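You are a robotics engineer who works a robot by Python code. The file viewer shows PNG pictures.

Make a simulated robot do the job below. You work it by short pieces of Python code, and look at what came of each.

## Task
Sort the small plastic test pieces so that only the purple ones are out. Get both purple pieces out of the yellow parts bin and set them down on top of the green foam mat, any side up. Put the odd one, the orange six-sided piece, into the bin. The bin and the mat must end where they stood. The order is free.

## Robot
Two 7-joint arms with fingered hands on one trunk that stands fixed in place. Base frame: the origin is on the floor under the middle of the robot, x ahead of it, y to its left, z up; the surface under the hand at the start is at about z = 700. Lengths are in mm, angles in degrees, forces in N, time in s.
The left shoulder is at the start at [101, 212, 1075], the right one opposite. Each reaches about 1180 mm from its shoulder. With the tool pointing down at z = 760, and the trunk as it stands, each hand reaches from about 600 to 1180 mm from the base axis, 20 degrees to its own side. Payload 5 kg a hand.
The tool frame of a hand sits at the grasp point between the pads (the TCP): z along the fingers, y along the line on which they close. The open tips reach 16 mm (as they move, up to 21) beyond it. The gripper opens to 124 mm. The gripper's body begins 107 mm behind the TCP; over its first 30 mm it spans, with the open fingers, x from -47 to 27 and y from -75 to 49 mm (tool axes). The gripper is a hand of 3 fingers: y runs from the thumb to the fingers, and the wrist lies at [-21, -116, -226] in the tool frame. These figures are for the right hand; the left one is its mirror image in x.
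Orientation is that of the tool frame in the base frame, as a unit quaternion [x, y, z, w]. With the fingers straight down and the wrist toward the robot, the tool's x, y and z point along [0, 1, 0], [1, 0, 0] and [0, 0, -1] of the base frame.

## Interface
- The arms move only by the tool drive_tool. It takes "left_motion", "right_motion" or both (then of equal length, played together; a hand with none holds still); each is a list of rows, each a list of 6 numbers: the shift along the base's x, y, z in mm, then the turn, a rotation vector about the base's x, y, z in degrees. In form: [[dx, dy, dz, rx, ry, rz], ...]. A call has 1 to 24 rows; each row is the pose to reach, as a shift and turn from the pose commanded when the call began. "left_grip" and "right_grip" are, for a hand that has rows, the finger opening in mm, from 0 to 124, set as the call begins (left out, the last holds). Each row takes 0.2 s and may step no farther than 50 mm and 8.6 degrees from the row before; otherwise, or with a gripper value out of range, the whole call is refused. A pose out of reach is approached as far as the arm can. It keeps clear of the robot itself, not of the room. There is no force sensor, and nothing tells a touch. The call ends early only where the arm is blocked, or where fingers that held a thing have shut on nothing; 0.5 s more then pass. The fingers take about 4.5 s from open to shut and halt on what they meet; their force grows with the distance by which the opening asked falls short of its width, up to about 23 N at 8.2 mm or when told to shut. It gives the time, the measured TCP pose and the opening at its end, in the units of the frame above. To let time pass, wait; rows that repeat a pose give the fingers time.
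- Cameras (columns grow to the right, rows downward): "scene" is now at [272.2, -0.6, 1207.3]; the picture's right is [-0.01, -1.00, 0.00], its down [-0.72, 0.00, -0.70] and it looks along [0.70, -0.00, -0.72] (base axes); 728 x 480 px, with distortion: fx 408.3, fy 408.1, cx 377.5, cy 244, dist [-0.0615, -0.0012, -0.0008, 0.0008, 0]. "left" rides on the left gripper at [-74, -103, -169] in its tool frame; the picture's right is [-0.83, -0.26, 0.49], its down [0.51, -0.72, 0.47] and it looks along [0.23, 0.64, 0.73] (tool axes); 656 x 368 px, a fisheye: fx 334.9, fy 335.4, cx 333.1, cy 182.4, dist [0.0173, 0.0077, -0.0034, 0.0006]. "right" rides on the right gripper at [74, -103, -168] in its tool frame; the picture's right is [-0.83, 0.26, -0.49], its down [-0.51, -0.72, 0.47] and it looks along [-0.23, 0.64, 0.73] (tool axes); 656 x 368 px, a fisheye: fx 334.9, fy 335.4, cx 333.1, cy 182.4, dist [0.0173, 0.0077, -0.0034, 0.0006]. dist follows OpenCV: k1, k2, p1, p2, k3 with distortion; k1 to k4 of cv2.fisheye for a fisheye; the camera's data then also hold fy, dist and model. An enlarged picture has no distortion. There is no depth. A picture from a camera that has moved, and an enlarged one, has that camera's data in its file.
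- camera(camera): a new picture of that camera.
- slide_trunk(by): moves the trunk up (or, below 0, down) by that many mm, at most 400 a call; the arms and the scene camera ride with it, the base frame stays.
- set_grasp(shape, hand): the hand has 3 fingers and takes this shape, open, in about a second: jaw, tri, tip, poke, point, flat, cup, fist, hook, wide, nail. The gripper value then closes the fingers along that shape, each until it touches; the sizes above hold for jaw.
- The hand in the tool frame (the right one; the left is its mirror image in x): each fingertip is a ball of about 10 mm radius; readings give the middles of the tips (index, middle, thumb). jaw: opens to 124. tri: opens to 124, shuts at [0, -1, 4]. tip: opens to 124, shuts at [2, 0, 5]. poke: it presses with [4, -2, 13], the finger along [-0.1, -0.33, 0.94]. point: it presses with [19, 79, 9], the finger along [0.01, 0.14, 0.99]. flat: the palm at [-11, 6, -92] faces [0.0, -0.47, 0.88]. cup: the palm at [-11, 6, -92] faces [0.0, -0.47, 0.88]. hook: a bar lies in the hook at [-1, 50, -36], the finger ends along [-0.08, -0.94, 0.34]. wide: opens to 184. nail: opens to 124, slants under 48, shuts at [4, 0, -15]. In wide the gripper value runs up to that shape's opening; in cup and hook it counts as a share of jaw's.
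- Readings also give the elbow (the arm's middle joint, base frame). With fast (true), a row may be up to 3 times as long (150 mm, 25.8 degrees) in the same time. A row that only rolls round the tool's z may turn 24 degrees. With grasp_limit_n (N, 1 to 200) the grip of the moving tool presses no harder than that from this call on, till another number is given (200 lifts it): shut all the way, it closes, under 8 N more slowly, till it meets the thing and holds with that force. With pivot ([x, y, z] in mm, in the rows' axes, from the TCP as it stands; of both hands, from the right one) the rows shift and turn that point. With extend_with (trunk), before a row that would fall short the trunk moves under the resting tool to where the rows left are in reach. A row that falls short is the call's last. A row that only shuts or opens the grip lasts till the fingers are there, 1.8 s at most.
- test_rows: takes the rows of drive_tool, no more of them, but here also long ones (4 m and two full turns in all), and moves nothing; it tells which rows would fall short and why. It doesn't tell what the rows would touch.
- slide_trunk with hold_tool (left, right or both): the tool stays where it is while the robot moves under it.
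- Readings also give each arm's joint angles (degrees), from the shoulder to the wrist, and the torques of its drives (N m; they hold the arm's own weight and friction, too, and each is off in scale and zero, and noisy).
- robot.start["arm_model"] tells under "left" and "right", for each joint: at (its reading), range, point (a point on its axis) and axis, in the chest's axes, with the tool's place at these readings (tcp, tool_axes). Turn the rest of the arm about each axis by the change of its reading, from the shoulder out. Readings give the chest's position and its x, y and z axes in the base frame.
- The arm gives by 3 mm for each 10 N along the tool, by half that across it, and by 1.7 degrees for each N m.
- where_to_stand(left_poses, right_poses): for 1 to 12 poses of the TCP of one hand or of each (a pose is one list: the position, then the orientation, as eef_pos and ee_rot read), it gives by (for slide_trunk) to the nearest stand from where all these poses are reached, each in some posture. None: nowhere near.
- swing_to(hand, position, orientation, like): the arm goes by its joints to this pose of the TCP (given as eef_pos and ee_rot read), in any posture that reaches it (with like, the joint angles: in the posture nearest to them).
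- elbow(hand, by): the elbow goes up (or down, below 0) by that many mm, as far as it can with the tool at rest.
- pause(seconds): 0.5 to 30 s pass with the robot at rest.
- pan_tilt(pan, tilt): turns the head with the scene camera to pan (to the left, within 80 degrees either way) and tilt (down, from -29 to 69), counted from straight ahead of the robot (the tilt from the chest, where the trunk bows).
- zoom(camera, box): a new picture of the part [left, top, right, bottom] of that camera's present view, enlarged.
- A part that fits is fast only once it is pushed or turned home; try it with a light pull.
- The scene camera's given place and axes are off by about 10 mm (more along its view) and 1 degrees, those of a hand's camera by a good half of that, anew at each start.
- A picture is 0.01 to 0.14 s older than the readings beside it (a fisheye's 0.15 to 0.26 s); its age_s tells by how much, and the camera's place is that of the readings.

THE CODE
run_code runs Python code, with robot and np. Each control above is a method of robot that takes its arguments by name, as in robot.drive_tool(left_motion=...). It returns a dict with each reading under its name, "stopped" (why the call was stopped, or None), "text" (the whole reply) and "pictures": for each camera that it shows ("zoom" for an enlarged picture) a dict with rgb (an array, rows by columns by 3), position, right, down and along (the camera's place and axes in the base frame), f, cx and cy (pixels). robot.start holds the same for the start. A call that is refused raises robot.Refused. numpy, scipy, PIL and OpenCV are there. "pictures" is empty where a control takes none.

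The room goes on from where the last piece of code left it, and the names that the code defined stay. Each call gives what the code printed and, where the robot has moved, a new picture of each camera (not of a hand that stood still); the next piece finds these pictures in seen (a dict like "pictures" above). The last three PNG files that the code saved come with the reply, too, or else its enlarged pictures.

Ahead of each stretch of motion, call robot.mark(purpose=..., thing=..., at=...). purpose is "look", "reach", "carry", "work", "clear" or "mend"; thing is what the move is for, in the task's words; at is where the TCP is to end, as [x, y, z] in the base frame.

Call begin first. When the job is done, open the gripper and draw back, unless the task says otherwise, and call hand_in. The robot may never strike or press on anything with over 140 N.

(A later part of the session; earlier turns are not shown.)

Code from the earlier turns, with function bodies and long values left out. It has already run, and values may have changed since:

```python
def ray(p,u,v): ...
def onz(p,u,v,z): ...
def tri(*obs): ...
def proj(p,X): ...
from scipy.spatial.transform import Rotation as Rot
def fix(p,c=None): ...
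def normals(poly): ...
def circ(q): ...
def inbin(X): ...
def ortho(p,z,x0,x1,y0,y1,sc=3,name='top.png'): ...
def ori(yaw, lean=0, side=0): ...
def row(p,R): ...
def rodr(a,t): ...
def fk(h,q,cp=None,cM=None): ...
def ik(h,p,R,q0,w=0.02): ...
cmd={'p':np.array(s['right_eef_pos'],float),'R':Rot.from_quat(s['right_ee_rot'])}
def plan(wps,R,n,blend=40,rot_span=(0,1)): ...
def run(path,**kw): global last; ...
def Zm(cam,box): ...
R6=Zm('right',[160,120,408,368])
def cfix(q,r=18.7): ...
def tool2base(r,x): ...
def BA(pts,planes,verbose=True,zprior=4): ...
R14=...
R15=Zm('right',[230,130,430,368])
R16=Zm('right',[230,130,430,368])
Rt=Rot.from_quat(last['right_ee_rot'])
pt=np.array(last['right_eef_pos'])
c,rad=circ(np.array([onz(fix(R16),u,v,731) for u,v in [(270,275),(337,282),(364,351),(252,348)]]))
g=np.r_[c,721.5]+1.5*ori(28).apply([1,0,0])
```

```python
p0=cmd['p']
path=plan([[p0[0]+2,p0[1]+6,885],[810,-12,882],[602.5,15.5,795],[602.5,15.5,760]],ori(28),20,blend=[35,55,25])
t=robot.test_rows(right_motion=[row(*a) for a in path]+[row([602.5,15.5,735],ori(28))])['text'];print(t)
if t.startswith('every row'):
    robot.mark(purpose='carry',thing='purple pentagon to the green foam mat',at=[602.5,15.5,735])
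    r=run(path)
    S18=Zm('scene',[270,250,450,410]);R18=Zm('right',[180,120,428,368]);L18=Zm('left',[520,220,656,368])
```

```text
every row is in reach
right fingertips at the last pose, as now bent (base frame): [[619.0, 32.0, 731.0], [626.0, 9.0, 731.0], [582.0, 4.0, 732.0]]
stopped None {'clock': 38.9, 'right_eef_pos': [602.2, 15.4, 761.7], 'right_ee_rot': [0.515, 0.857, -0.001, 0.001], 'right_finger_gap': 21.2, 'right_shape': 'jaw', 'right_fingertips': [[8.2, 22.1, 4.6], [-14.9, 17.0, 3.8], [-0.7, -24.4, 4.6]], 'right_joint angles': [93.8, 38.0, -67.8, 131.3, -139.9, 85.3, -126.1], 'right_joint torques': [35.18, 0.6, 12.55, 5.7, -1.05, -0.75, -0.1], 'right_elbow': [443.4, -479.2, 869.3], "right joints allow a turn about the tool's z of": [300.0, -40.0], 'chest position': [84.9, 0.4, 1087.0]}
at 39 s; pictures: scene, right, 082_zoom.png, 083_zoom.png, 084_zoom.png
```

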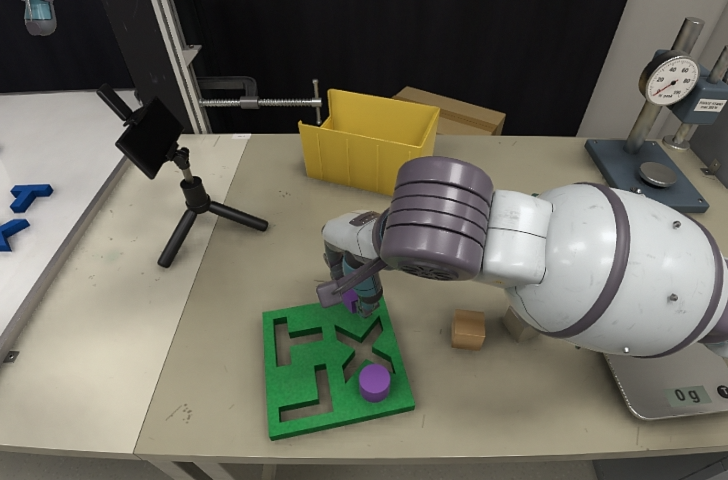

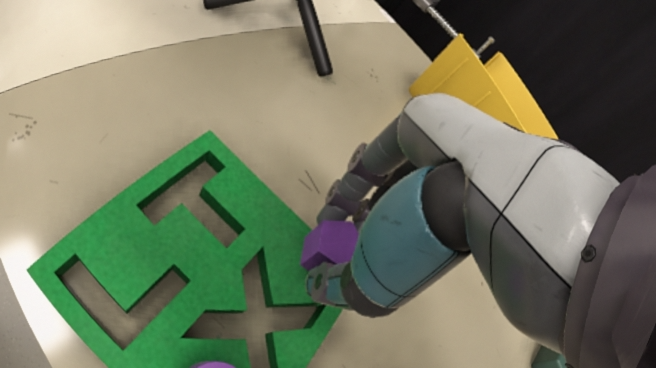

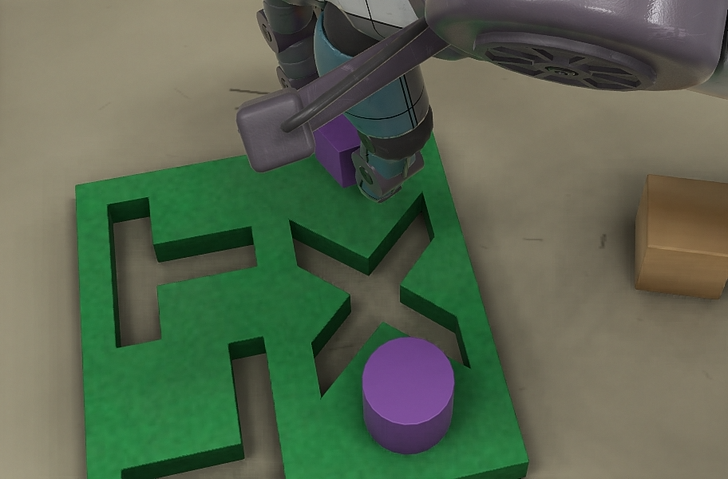

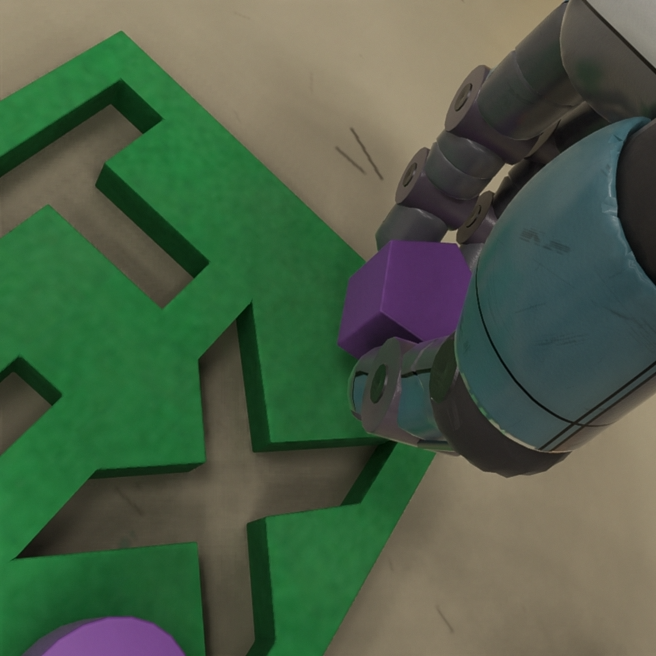

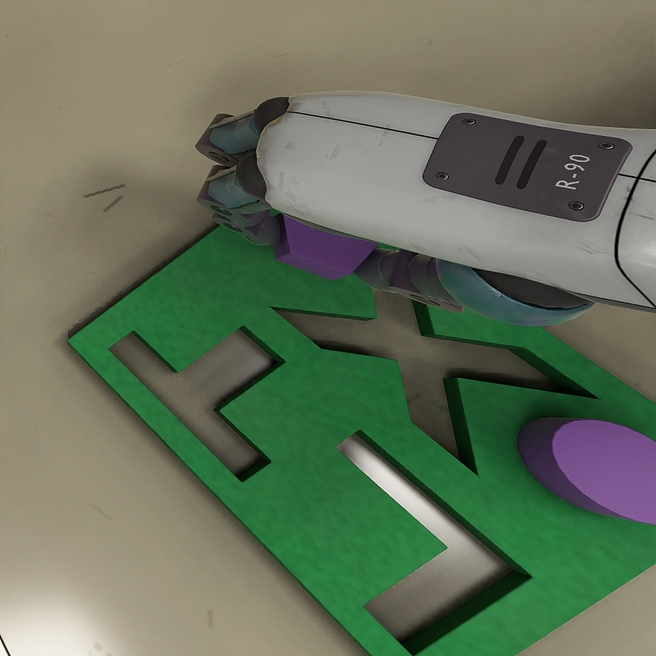

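```python
r=run(plan([[602.5,15.5,735]],ori(28),4))
if r['stopped'] is None:
    robot.mark(purpose='clear',thing='purple pentagon on the green foam mat',at=[690,-170,980])
    r=run([(cmd['p'],cmd['R'])],right_grip=52)
    if r['right_finger_gap']>45:
        r=run(plan([[602.5,15.5,815],[690,-170,980]],ori(15),12,blend=35,rot_span=(.25,1)),right_grip=90)
S19=Zm('scene',[240,270,440,450]);S20=Zm('scene',[270,70,470,210]);L19=Zm('left',[400,20,590,190])
```

```text
stopped None {'clock': 40.0, 'right_eef_pos': [603.0, 15.7, 736.6], 'right_ee_rot': [0.515, 0.857, -0.001, 0.001], 'right_finger_gap': 21.2, 'right_shape': 'jaw', 'right_fingertips': [[8.2, 22.1, 4.6], [-14.9, 17.0, 3.8], [-0.7, -24.4, 4.6]], 'right_joint angles': [91.9, 38.4, -69.2, 130.4, -142.5, 83.2, -126.3], 'right_joint torques': [36.93, 1.11, 12.28, 4.58, -0.73, -0.62, 0.05], 'right_elbow': [433.5, -482.0, 859.2], "right joints allow a turn about the tool's z of": [300.0, -40.0], 'chest position': [84.9, 0.4, 1087.0]}
stopped None {'clock': 41.6, 'right_eef_pos': [602.9, 15.8, 736.7], 'right_ee_rot': [0.515, 0.857, 0.0, 0.001], 'right_finger_gap': 51.8, 'right_shape': 'jaw', 'right_fingertips': [[9.0, 36.3, 5.4], [-15.7, 36.3, 5.3], [0.2, -35.6, 2.9]], 'right_joint angles': [91.9, 38.4, -69.2, 130.5, -142.5, 83.2, -126.3], 'right_joint torques': [36.72, 0.95, 12.16, 6.1, -0.89, -0.67, -0.14], 'right_elbow': [433.5, -482.0, 859.2], "right joints allow a turn about the tool's z of": [300.0, -40.0], 'chest position': [84.9, 0.4, 1087.0]}
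stopped None {'clock': 44.4, 'right_eef_pos': [690.9, -170.8, 982.2], 'right_ee_rot': [0.608, 0.794, -0.001, -0.002], 'right_finger_gap': 87.8, 'right_shape': 'jaw', 'right_fingertips': [[8.9, 55.0, 4.5], [-15.8, 54.2, 5.4], [-0.6, -56.1, 2.7]], 'right_joint angles': [109.2, 52.1, -50.2, 123.1, -113.6, 92.8, -134.4], 'right_joint torques': [37.92, 2.03, 13.48, -1.18, -0.85, -0.69, -0.16], 'right_elbow': [407.3, -572.0, 1001.2], "right joints allow a turn about the tool's z of": [320.0, -30.0], 'chest position': [85.0, 0.5, 1087.0]}
at 44 s; pictures: scene, right, 089_zoom.png, 090_zoom.png, 091_zoom.png
```

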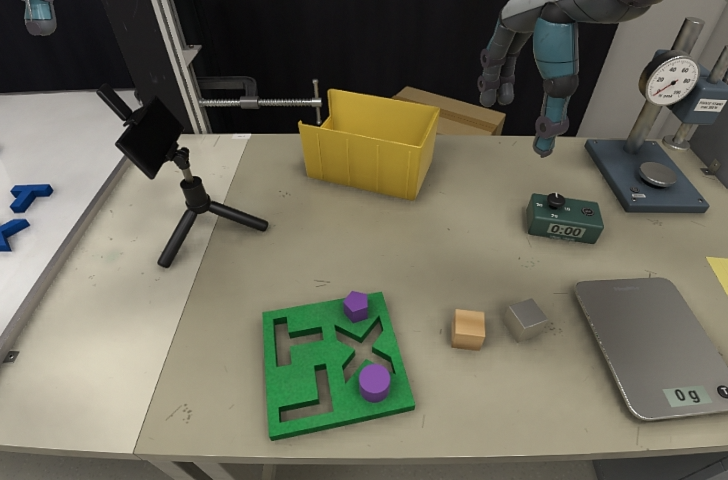

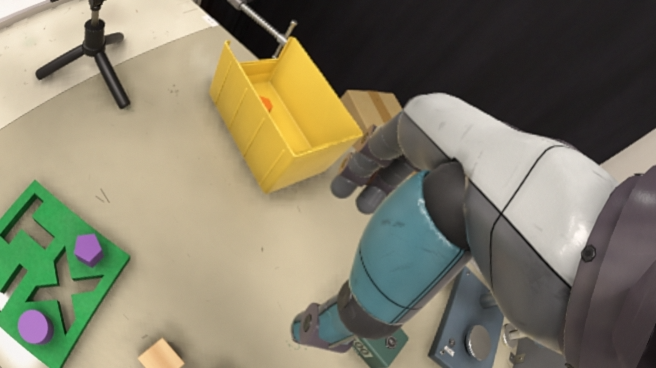

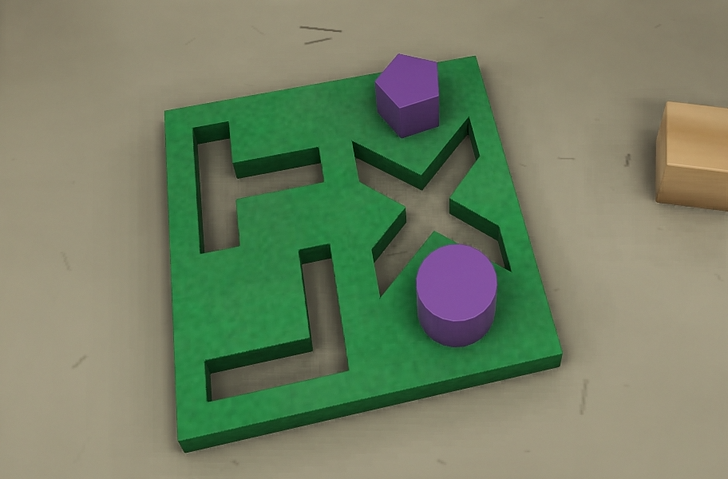

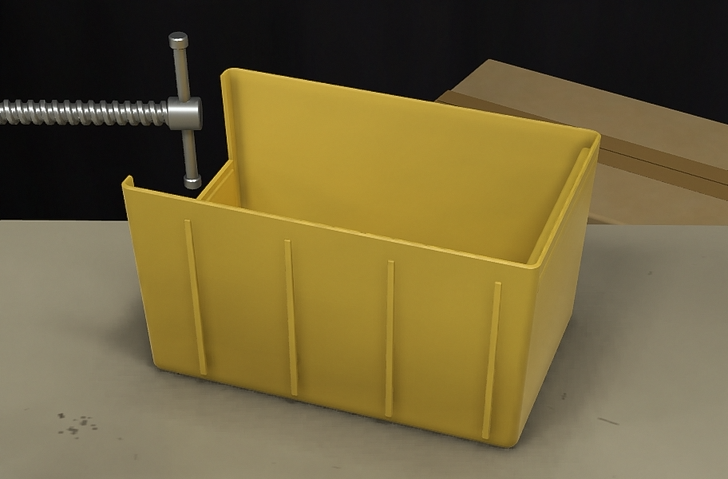

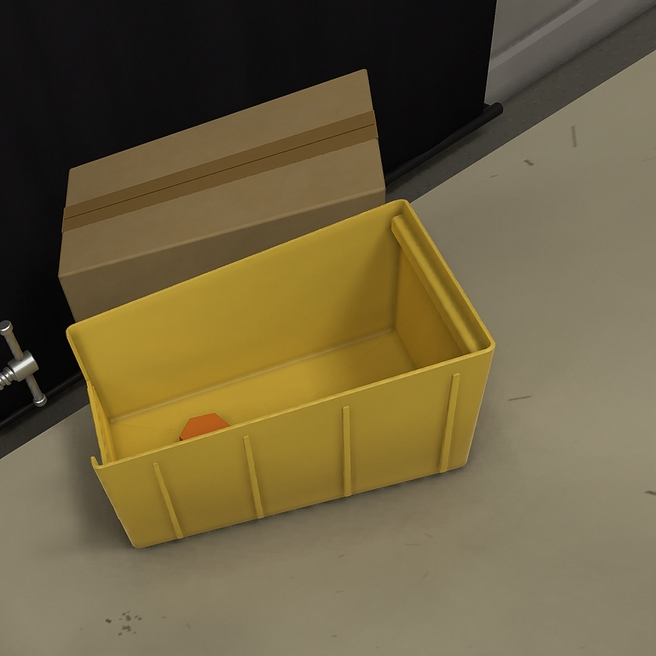

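Request:
hand_in()

```text
Handed in.
```

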